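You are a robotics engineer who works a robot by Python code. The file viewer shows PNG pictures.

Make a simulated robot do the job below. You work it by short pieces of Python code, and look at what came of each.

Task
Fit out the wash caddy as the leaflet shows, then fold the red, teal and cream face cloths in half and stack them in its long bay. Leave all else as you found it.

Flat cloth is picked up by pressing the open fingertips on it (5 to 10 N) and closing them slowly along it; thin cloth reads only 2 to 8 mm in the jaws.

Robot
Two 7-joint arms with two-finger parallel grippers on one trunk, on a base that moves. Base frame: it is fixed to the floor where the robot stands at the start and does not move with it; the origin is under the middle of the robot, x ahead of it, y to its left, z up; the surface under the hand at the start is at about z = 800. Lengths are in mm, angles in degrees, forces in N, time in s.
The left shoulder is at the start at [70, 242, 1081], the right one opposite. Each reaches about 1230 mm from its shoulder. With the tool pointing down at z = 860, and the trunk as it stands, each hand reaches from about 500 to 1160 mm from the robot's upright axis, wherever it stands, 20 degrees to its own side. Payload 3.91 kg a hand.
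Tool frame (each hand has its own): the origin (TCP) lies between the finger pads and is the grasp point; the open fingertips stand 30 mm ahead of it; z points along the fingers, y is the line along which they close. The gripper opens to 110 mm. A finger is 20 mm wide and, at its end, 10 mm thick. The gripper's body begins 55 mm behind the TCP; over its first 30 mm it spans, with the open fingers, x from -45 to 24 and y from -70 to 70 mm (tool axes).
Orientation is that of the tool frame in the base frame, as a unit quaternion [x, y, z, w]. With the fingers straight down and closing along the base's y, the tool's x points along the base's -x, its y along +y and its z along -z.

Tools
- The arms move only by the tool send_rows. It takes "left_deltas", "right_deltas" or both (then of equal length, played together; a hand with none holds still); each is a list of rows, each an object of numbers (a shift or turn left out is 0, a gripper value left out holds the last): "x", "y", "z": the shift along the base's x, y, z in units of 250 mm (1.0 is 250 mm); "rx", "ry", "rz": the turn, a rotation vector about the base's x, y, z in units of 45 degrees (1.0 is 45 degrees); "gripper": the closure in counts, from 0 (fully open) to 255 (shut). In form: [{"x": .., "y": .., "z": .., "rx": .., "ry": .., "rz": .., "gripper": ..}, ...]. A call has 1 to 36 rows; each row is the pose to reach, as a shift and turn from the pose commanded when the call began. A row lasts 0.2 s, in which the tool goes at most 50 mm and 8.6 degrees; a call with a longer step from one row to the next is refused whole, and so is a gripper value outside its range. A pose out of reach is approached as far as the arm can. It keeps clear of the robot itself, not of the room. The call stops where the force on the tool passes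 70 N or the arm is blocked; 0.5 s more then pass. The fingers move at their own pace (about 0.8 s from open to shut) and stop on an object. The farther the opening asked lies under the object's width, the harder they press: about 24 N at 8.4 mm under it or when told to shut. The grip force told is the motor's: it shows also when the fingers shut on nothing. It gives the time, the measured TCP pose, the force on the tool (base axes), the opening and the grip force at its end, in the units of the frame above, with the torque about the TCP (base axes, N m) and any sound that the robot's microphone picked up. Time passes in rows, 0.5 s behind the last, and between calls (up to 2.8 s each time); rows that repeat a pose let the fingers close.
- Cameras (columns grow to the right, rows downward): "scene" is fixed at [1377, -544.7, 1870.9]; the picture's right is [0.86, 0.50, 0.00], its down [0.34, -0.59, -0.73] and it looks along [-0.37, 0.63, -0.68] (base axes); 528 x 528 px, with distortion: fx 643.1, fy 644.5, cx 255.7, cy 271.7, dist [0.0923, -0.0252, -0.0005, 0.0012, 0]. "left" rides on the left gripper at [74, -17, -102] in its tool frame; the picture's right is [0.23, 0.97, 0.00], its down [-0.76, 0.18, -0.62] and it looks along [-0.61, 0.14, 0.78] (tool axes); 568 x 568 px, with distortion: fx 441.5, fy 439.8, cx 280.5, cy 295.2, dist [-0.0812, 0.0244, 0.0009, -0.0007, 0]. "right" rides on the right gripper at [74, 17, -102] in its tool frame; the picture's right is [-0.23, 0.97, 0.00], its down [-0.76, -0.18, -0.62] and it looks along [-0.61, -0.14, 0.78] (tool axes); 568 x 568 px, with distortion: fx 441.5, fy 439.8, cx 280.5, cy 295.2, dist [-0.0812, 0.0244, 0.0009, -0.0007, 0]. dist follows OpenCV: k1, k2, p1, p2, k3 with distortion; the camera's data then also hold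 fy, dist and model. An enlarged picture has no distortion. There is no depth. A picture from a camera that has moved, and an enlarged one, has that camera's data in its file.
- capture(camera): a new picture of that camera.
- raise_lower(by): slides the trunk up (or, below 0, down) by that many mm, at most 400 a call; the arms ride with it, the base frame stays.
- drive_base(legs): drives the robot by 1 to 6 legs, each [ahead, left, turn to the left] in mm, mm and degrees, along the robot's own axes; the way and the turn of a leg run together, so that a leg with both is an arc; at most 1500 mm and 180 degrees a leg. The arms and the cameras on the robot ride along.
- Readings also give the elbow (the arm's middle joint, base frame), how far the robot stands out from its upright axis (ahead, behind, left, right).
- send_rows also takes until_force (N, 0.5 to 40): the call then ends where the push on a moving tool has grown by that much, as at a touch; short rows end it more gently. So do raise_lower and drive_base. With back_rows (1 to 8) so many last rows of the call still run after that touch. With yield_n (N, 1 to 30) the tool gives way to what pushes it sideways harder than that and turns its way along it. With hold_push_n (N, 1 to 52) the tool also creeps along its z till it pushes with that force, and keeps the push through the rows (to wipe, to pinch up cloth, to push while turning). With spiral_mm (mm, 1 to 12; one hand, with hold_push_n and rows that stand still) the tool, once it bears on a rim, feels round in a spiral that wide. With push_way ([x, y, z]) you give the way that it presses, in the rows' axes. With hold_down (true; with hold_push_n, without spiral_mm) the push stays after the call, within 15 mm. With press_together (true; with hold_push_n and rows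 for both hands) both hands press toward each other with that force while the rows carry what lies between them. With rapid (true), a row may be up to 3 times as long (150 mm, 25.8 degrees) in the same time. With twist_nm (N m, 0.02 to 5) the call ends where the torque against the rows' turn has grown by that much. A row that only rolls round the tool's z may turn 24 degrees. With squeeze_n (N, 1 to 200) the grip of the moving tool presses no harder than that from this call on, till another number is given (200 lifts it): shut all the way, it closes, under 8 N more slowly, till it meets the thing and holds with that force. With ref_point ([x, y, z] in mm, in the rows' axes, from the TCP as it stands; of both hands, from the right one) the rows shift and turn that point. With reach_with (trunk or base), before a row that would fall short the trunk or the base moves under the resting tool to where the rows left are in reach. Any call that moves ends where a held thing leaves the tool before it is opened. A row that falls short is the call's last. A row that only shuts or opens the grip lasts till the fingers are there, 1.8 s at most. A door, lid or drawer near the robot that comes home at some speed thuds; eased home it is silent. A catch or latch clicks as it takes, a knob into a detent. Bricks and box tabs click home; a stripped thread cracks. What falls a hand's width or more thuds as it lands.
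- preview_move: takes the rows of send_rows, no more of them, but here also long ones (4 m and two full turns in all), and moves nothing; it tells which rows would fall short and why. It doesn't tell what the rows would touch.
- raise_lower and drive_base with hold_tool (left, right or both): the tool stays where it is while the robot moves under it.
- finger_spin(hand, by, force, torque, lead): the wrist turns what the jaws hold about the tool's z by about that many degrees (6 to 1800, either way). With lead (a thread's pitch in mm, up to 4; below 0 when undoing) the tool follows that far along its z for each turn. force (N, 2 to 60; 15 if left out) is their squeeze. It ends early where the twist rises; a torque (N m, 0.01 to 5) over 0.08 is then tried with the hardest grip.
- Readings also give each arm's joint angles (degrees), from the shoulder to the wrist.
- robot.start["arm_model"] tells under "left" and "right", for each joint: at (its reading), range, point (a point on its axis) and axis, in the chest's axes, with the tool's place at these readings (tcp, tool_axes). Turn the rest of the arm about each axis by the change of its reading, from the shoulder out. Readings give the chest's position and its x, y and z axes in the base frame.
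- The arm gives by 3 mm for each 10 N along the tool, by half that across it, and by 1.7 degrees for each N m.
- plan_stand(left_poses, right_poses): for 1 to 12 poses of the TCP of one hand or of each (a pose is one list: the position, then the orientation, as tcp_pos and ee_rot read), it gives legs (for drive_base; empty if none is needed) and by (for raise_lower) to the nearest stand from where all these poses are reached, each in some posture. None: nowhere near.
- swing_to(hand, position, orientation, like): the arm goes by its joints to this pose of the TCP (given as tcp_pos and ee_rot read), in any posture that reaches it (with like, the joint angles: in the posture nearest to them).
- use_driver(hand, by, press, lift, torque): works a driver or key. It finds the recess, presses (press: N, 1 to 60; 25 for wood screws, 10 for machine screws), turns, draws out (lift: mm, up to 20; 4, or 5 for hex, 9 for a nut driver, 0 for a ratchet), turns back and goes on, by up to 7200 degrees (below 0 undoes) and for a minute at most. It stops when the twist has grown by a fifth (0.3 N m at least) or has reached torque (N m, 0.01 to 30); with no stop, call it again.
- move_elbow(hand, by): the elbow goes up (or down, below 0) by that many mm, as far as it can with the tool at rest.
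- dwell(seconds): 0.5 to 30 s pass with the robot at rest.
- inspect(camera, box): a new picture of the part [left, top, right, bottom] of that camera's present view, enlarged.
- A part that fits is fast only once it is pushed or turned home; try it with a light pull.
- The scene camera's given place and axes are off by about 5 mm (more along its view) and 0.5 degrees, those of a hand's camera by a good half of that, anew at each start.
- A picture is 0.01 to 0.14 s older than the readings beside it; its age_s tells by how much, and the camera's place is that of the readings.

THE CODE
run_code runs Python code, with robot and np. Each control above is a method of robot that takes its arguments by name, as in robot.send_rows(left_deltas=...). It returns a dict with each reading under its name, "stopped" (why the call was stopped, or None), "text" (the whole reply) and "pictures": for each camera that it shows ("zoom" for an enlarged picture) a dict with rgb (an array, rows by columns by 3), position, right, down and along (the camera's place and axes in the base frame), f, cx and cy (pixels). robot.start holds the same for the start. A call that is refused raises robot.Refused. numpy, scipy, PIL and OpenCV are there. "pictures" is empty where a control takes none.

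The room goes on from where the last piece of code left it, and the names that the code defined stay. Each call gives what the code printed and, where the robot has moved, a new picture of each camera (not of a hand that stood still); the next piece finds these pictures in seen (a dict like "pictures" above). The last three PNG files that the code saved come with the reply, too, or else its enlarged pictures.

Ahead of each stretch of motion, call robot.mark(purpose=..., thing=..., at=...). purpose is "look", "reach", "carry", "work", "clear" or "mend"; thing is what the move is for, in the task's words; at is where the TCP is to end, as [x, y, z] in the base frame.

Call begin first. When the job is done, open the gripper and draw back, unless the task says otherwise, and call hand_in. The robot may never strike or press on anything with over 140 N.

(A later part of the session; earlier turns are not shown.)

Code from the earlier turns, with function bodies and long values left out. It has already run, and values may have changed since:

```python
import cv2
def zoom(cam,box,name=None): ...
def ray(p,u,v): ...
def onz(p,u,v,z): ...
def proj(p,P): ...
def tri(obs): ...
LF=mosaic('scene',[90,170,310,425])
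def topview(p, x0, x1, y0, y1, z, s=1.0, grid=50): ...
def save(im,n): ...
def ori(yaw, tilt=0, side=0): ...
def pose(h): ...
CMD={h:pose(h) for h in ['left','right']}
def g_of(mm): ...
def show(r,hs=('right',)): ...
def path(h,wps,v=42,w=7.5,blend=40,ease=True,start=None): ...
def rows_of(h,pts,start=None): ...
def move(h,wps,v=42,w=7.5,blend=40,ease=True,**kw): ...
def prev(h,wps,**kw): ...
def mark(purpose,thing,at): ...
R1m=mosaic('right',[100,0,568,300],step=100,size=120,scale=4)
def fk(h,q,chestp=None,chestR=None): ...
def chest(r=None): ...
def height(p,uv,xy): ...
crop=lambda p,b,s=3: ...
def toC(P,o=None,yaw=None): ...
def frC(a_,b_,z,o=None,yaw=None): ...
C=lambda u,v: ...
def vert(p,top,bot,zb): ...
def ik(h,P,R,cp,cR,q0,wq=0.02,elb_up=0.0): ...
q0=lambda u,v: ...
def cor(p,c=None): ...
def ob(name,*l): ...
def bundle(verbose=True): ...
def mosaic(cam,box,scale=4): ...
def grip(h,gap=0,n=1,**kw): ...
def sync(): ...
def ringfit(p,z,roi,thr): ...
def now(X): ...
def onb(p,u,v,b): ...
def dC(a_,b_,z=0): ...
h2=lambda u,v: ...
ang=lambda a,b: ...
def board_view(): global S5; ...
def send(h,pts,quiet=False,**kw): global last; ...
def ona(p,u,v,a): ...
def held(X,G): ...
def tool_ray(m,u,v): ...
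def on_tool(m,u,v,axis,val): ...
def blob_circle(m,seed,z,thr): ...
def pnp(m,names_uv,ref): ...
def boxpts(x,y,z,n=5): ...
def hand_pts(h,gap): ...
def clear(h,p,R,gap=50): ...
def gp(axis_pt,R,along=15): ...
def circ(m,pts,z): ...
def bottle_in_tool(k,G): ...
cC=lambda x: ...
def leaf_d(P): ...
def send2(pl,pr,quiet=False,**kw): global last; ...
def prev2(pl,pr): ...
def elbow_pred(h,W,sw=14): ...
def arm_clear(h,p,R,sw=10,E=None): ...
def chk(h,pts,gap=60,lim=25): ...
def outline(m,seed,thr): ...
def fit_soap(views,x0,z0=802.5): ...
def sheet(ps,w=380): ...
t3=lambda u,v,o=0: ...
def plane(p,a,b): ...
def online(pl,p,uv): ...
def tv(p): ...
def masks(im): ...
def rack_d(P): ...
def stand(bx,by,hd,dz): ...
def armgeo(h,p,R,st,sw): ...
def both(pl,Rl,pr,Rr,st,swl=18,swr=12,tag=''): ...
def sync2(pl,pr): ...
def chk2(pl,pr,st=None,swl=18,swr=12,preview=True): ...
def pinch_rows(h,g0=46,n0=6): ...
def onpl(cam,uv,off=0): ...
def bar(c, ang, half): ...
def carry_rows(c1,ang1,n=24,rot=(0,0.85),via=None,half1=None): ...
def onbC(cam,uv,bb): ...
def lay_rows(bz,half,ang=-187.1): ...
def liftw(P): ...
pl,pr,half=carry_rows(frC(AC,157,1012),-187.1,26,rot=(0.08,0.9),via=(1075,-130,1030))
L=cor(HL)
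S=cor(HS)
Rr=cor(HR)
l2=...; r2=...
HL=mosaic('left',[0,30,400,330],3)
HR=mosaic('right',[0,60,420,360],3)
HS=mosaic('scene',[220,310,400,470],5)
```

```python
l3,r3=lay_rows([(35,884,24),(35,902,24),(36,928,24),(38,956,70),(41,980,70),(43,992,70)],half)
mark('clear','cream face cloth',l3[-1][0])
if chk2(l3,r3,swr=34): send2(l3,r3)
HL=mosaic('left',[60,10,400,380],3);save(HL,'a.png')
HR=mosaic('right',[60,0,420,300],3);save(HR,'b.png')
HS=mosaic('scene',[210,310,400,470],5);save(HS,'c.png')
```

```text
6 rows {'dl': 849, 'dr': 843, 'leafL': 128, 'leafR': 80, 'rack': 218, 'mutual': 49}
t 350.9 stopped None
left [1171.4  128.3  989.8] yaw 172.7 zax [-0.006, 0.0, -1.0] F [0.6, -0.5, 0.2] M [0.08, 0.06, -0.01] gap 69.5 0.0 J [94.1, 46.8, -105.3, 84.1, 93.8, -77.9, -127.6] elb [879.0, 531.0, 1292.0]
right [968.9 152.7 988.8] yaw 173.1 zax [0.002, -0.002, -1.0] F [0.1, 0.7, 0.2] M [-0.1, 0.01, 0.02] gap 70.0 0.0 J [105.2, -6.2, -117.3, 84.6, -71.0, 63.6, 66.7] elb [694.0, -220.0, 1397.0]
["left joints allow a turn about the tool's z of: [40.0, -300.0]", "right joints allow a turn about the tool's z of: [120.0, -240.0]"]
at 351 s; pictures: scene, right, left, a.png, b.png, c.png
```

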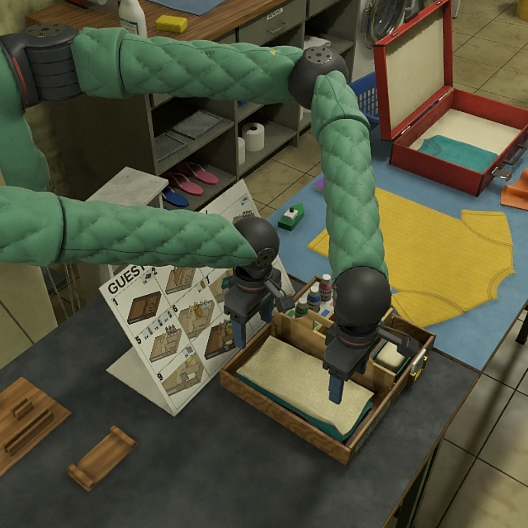

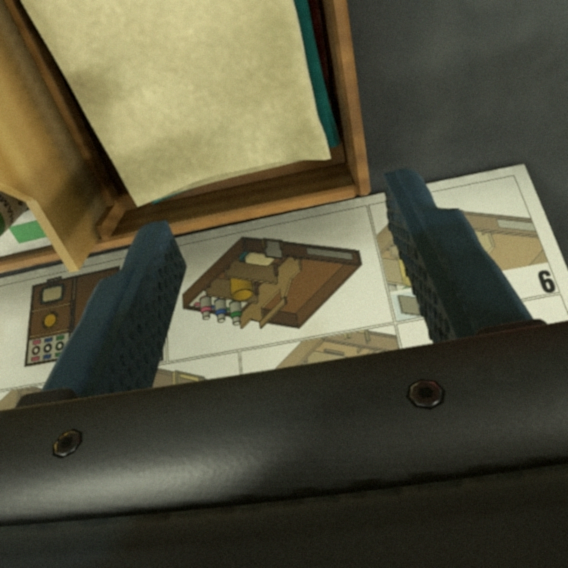

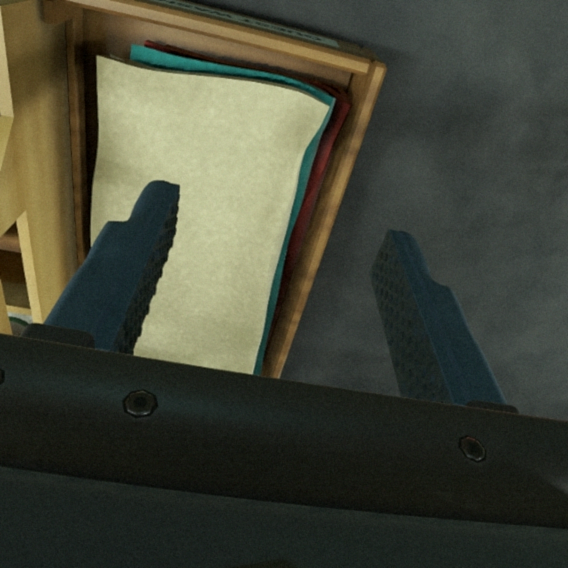

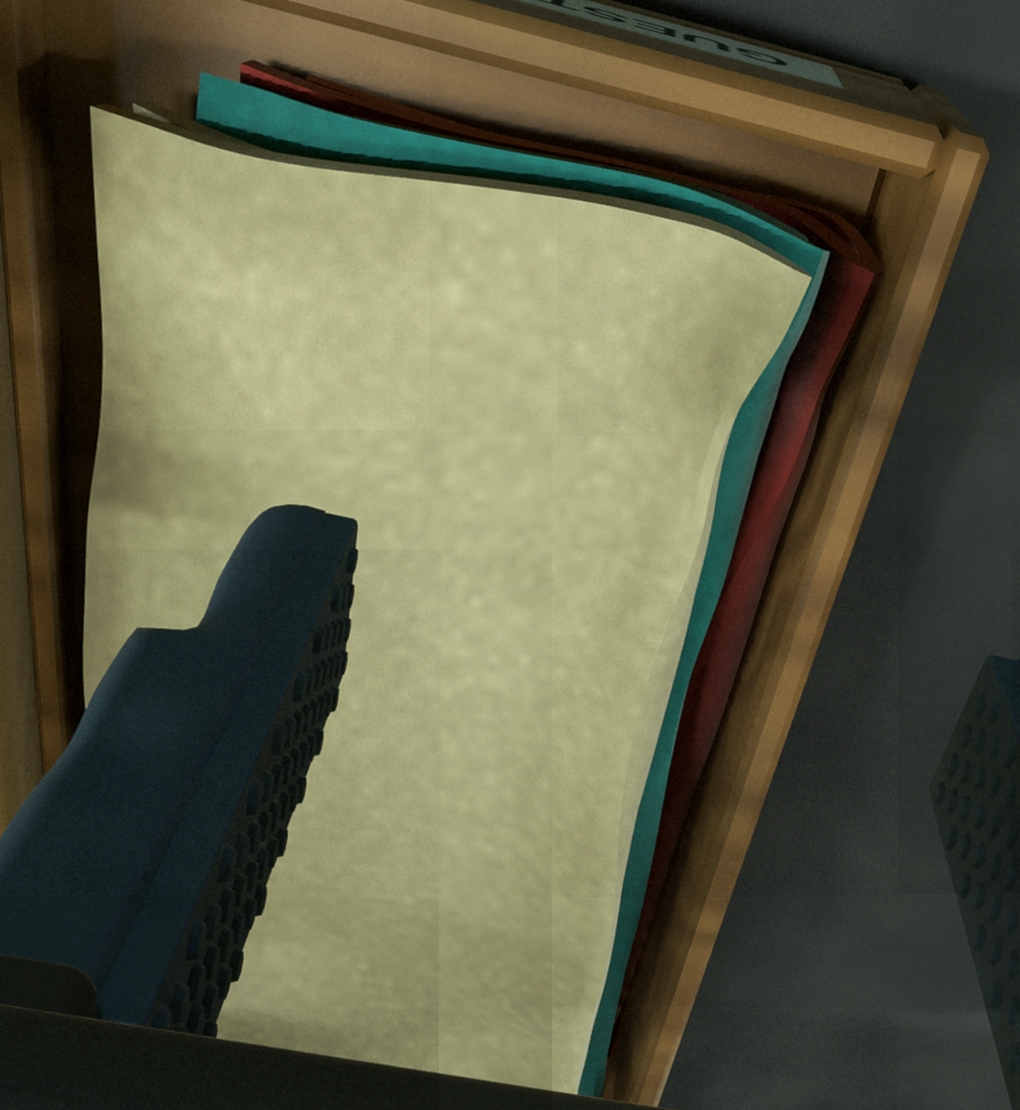

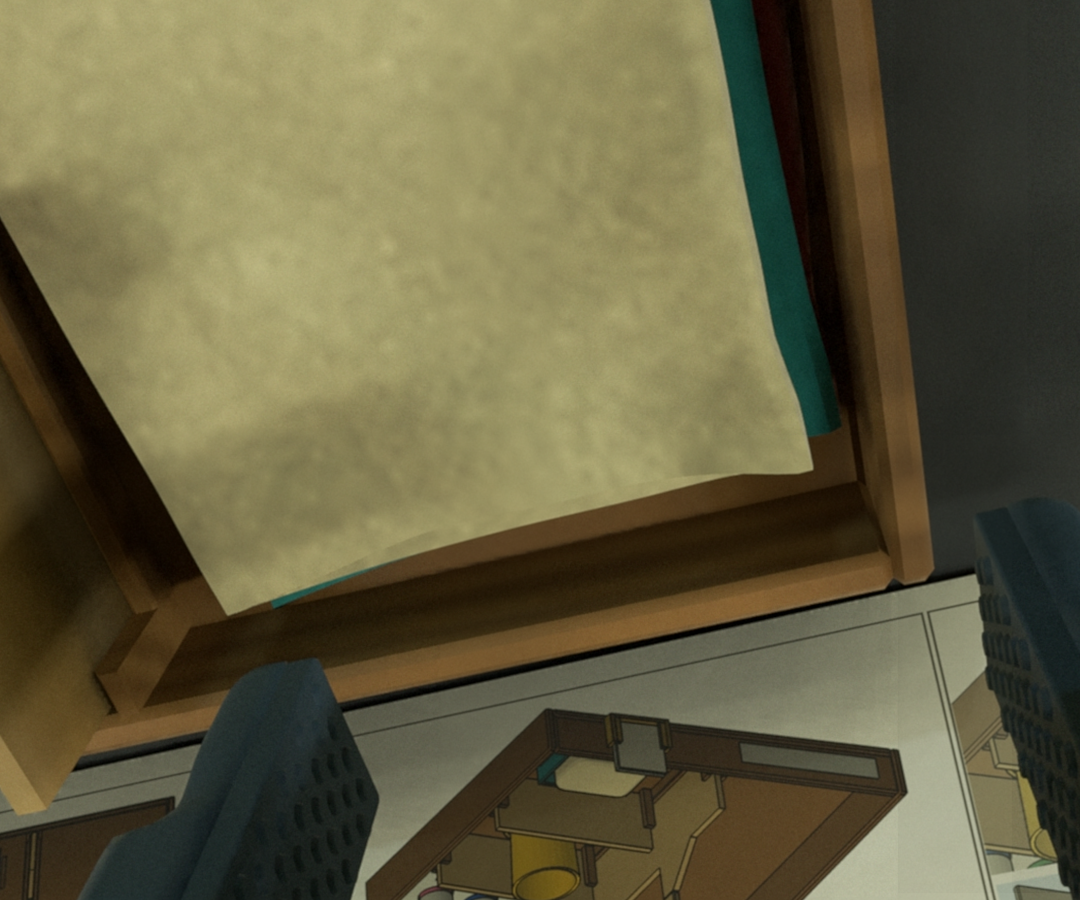

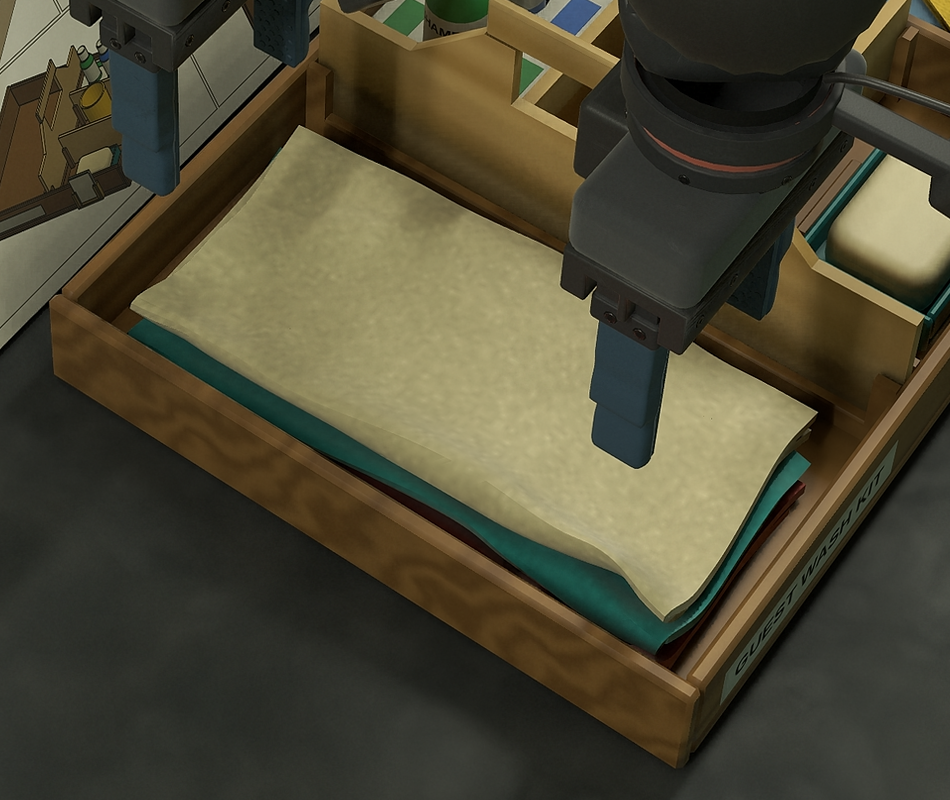

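```python
pl,pr,_=carry_rows((840,-200,1080),-115,17,rot=(0.1,1.0),via=(1000,-80,1075),half1=112)
pl=[(p,R,110) for p,R,g in pl];pr=[(p,R,110) for p,R,g in pr]
ok=chk2(pl,pr,swr=34);print(ok)
if ok:
    mark('clear','wash caddy',pl[-1][0])
    send2(pl,pr)
F=mosaic('scene',[205,260,445,475],5);save(F,'a.png')
s0=robot.start['pictures']['scene']['rgb'];s1=robot.capture(camera='scene')['pictures']['scene']['rgb']
save(np.hstack([cv2.resize(x,None,fx=1.6,fy=1.6,interpolation=cv2.INTER_CUBIC) for x in (s0,s1)]),'b.png')
save(LF,'c.png')
```

```text
17 rows {'dl': 830, 'dr': 820, 'leafL': 140, 'leafR': 110, 'rack': 104, 'mutual': 51}
True
t 355.4 stopped None
left [ 886.9  -98.2 1077.7] yaw -115.2 zax [-0.002, 0.003, -1.0] F [0.6, -0.5, 0.1] M [0.08, 0.07, 0.0] gap 109.5 0.0 J [102.3, 32.1, -104.7, 108.4, 97.0, -79.0, -17.8] elb [902.0, 399.0, 1365.0]
right [ 792.5 -301.6 1076.1] yaw -115.2 zax [0.003, 0.007, -1.0] F [-0.1, 0.8, -0.2] M [-0.11, -0.01, 0.01] gap 110.0 0.1 J [114.1, 44.2, -120.3, 113.7, -79.3, 71.1, -24.7] elb [392.0, -575.0, 1424.0]
["left joints allow a turn about the tool's z of: [150.0, -190.0]", "right joints allow a turn about the tool's z of: [200.0, -140.0]"]
at 355 s; pictures: scene, right, left, a.png, b.png, c.png
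```

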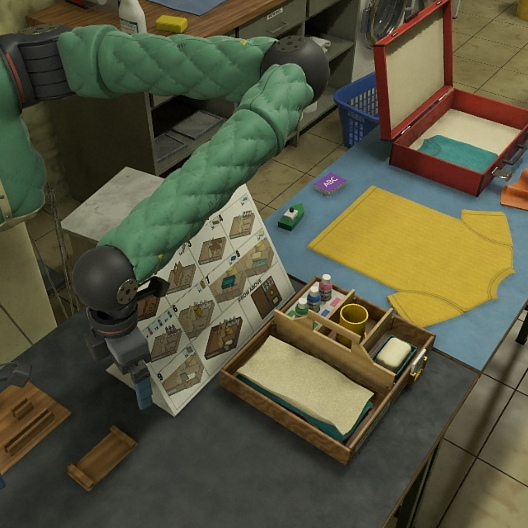

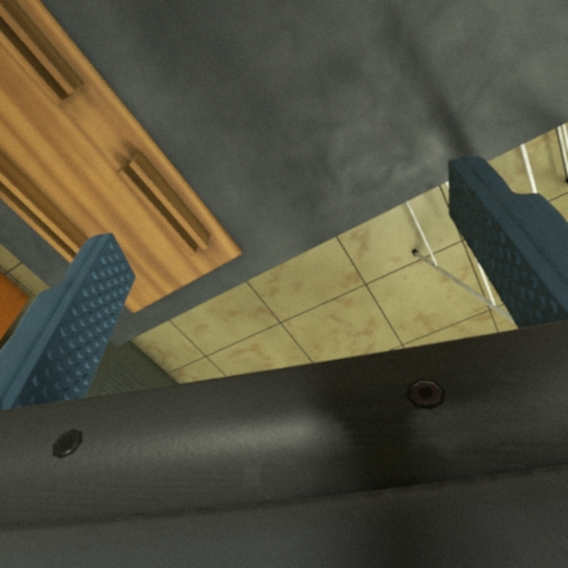

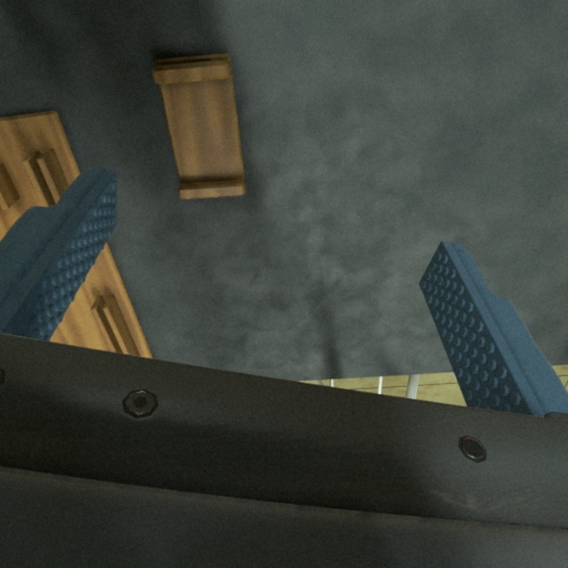

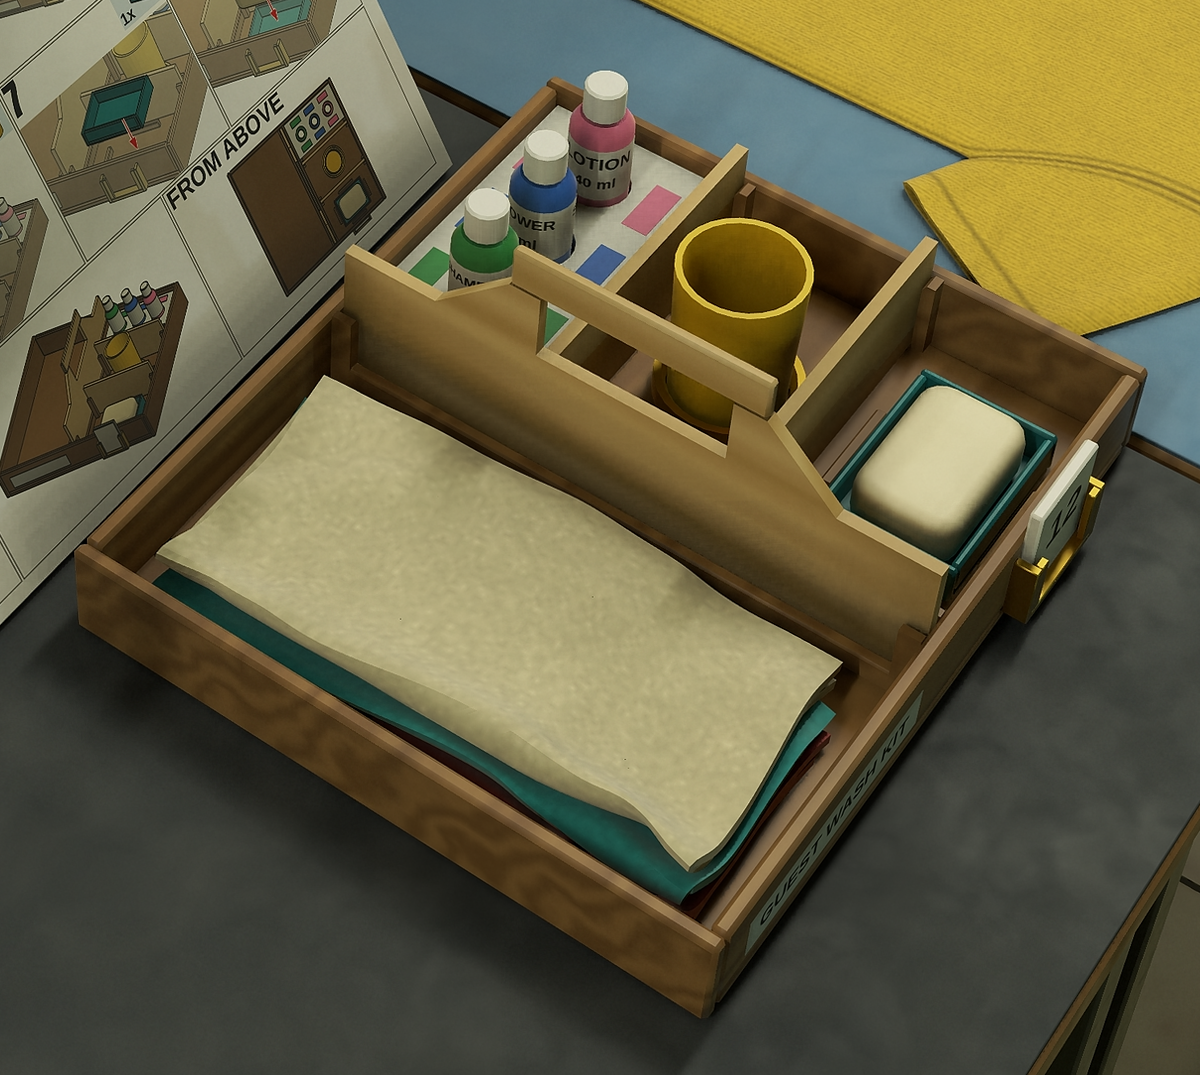

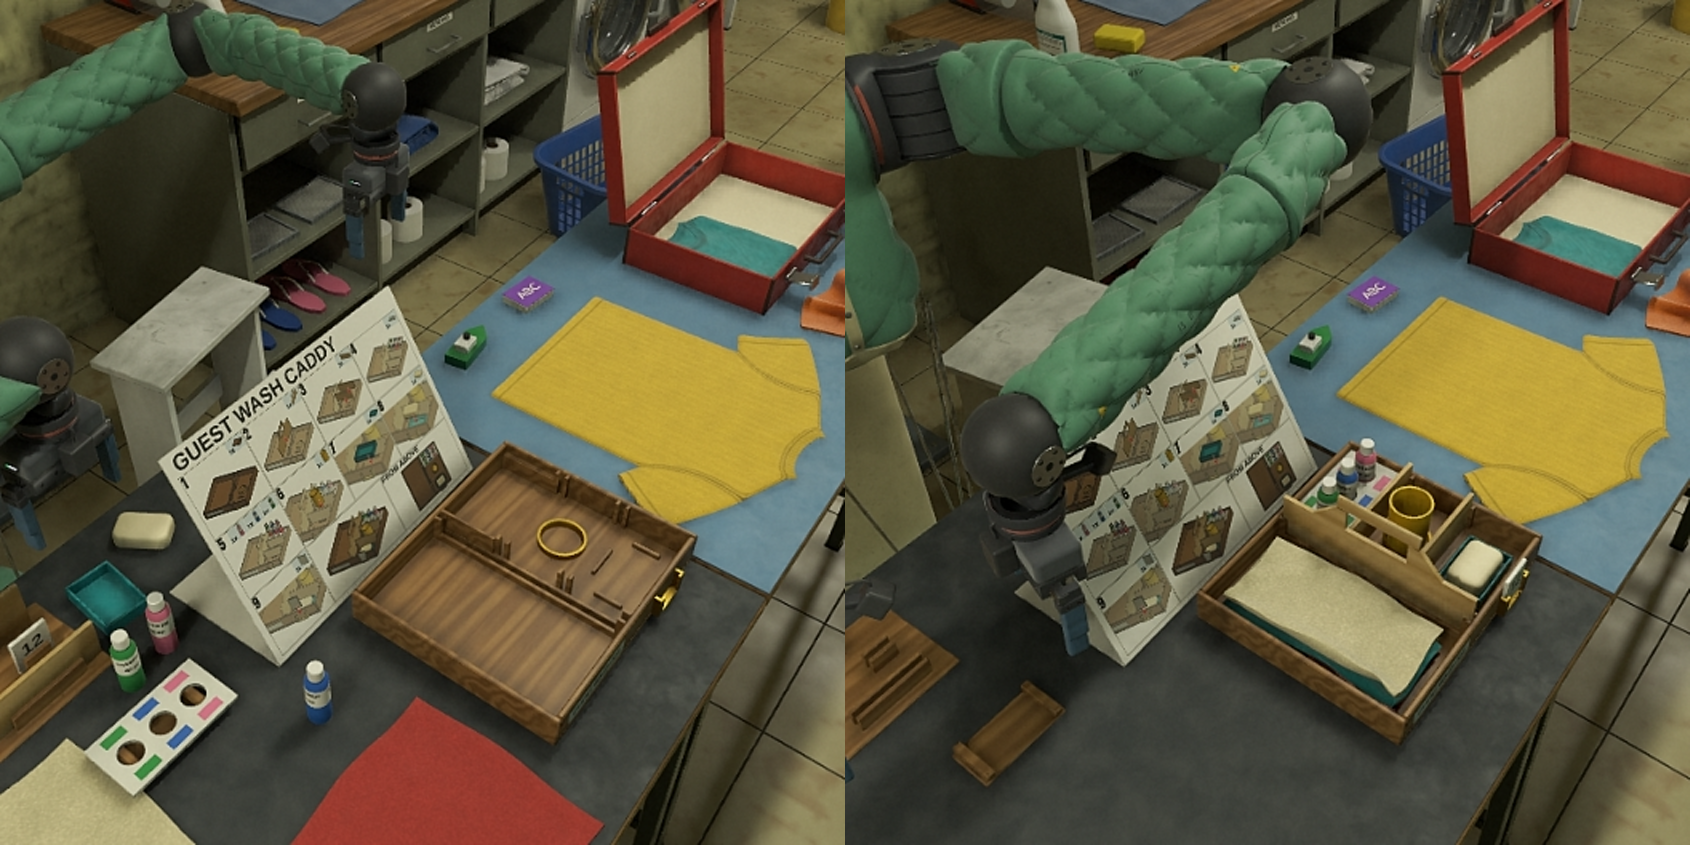

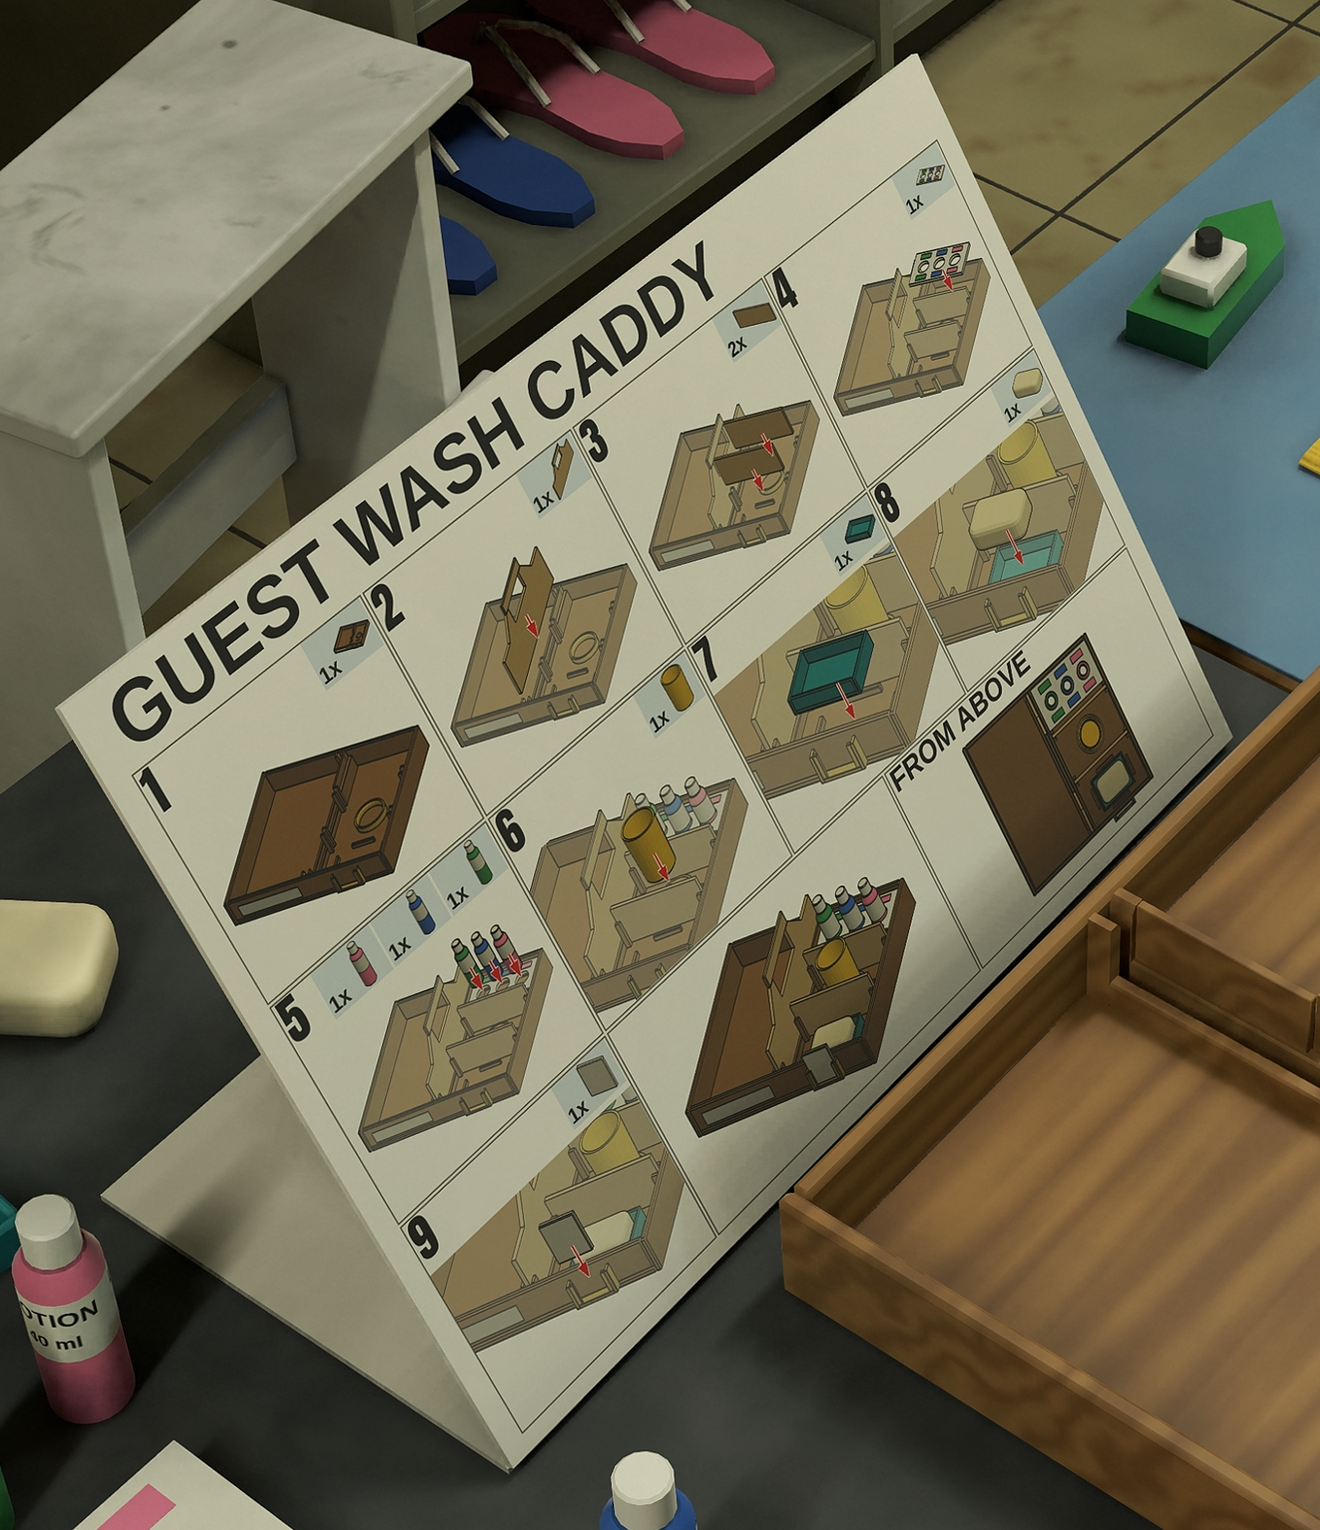

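```python
cr=cor(dict(seen['right'],cam='right'));cl=cor(dict(seen['left'],cam='left'))
print('rack foot now',onz(cr,415,252,10),'before',onz(cor(R1m),1115,1073,10))
print('plate stand centre',(onz(cl,192,66,815)+onz(cl,212,190,815))/2)
```

```text
rack foot now [  705.8 -1088.2    10. ] before [  703.6 -1090.     10. ]
plate stand centre [ 814.2 -125.4  815. ]
at 355 s; pictures: none, as the robot has not moved
```

Request:
hand_in()

```text
Handed in.
```

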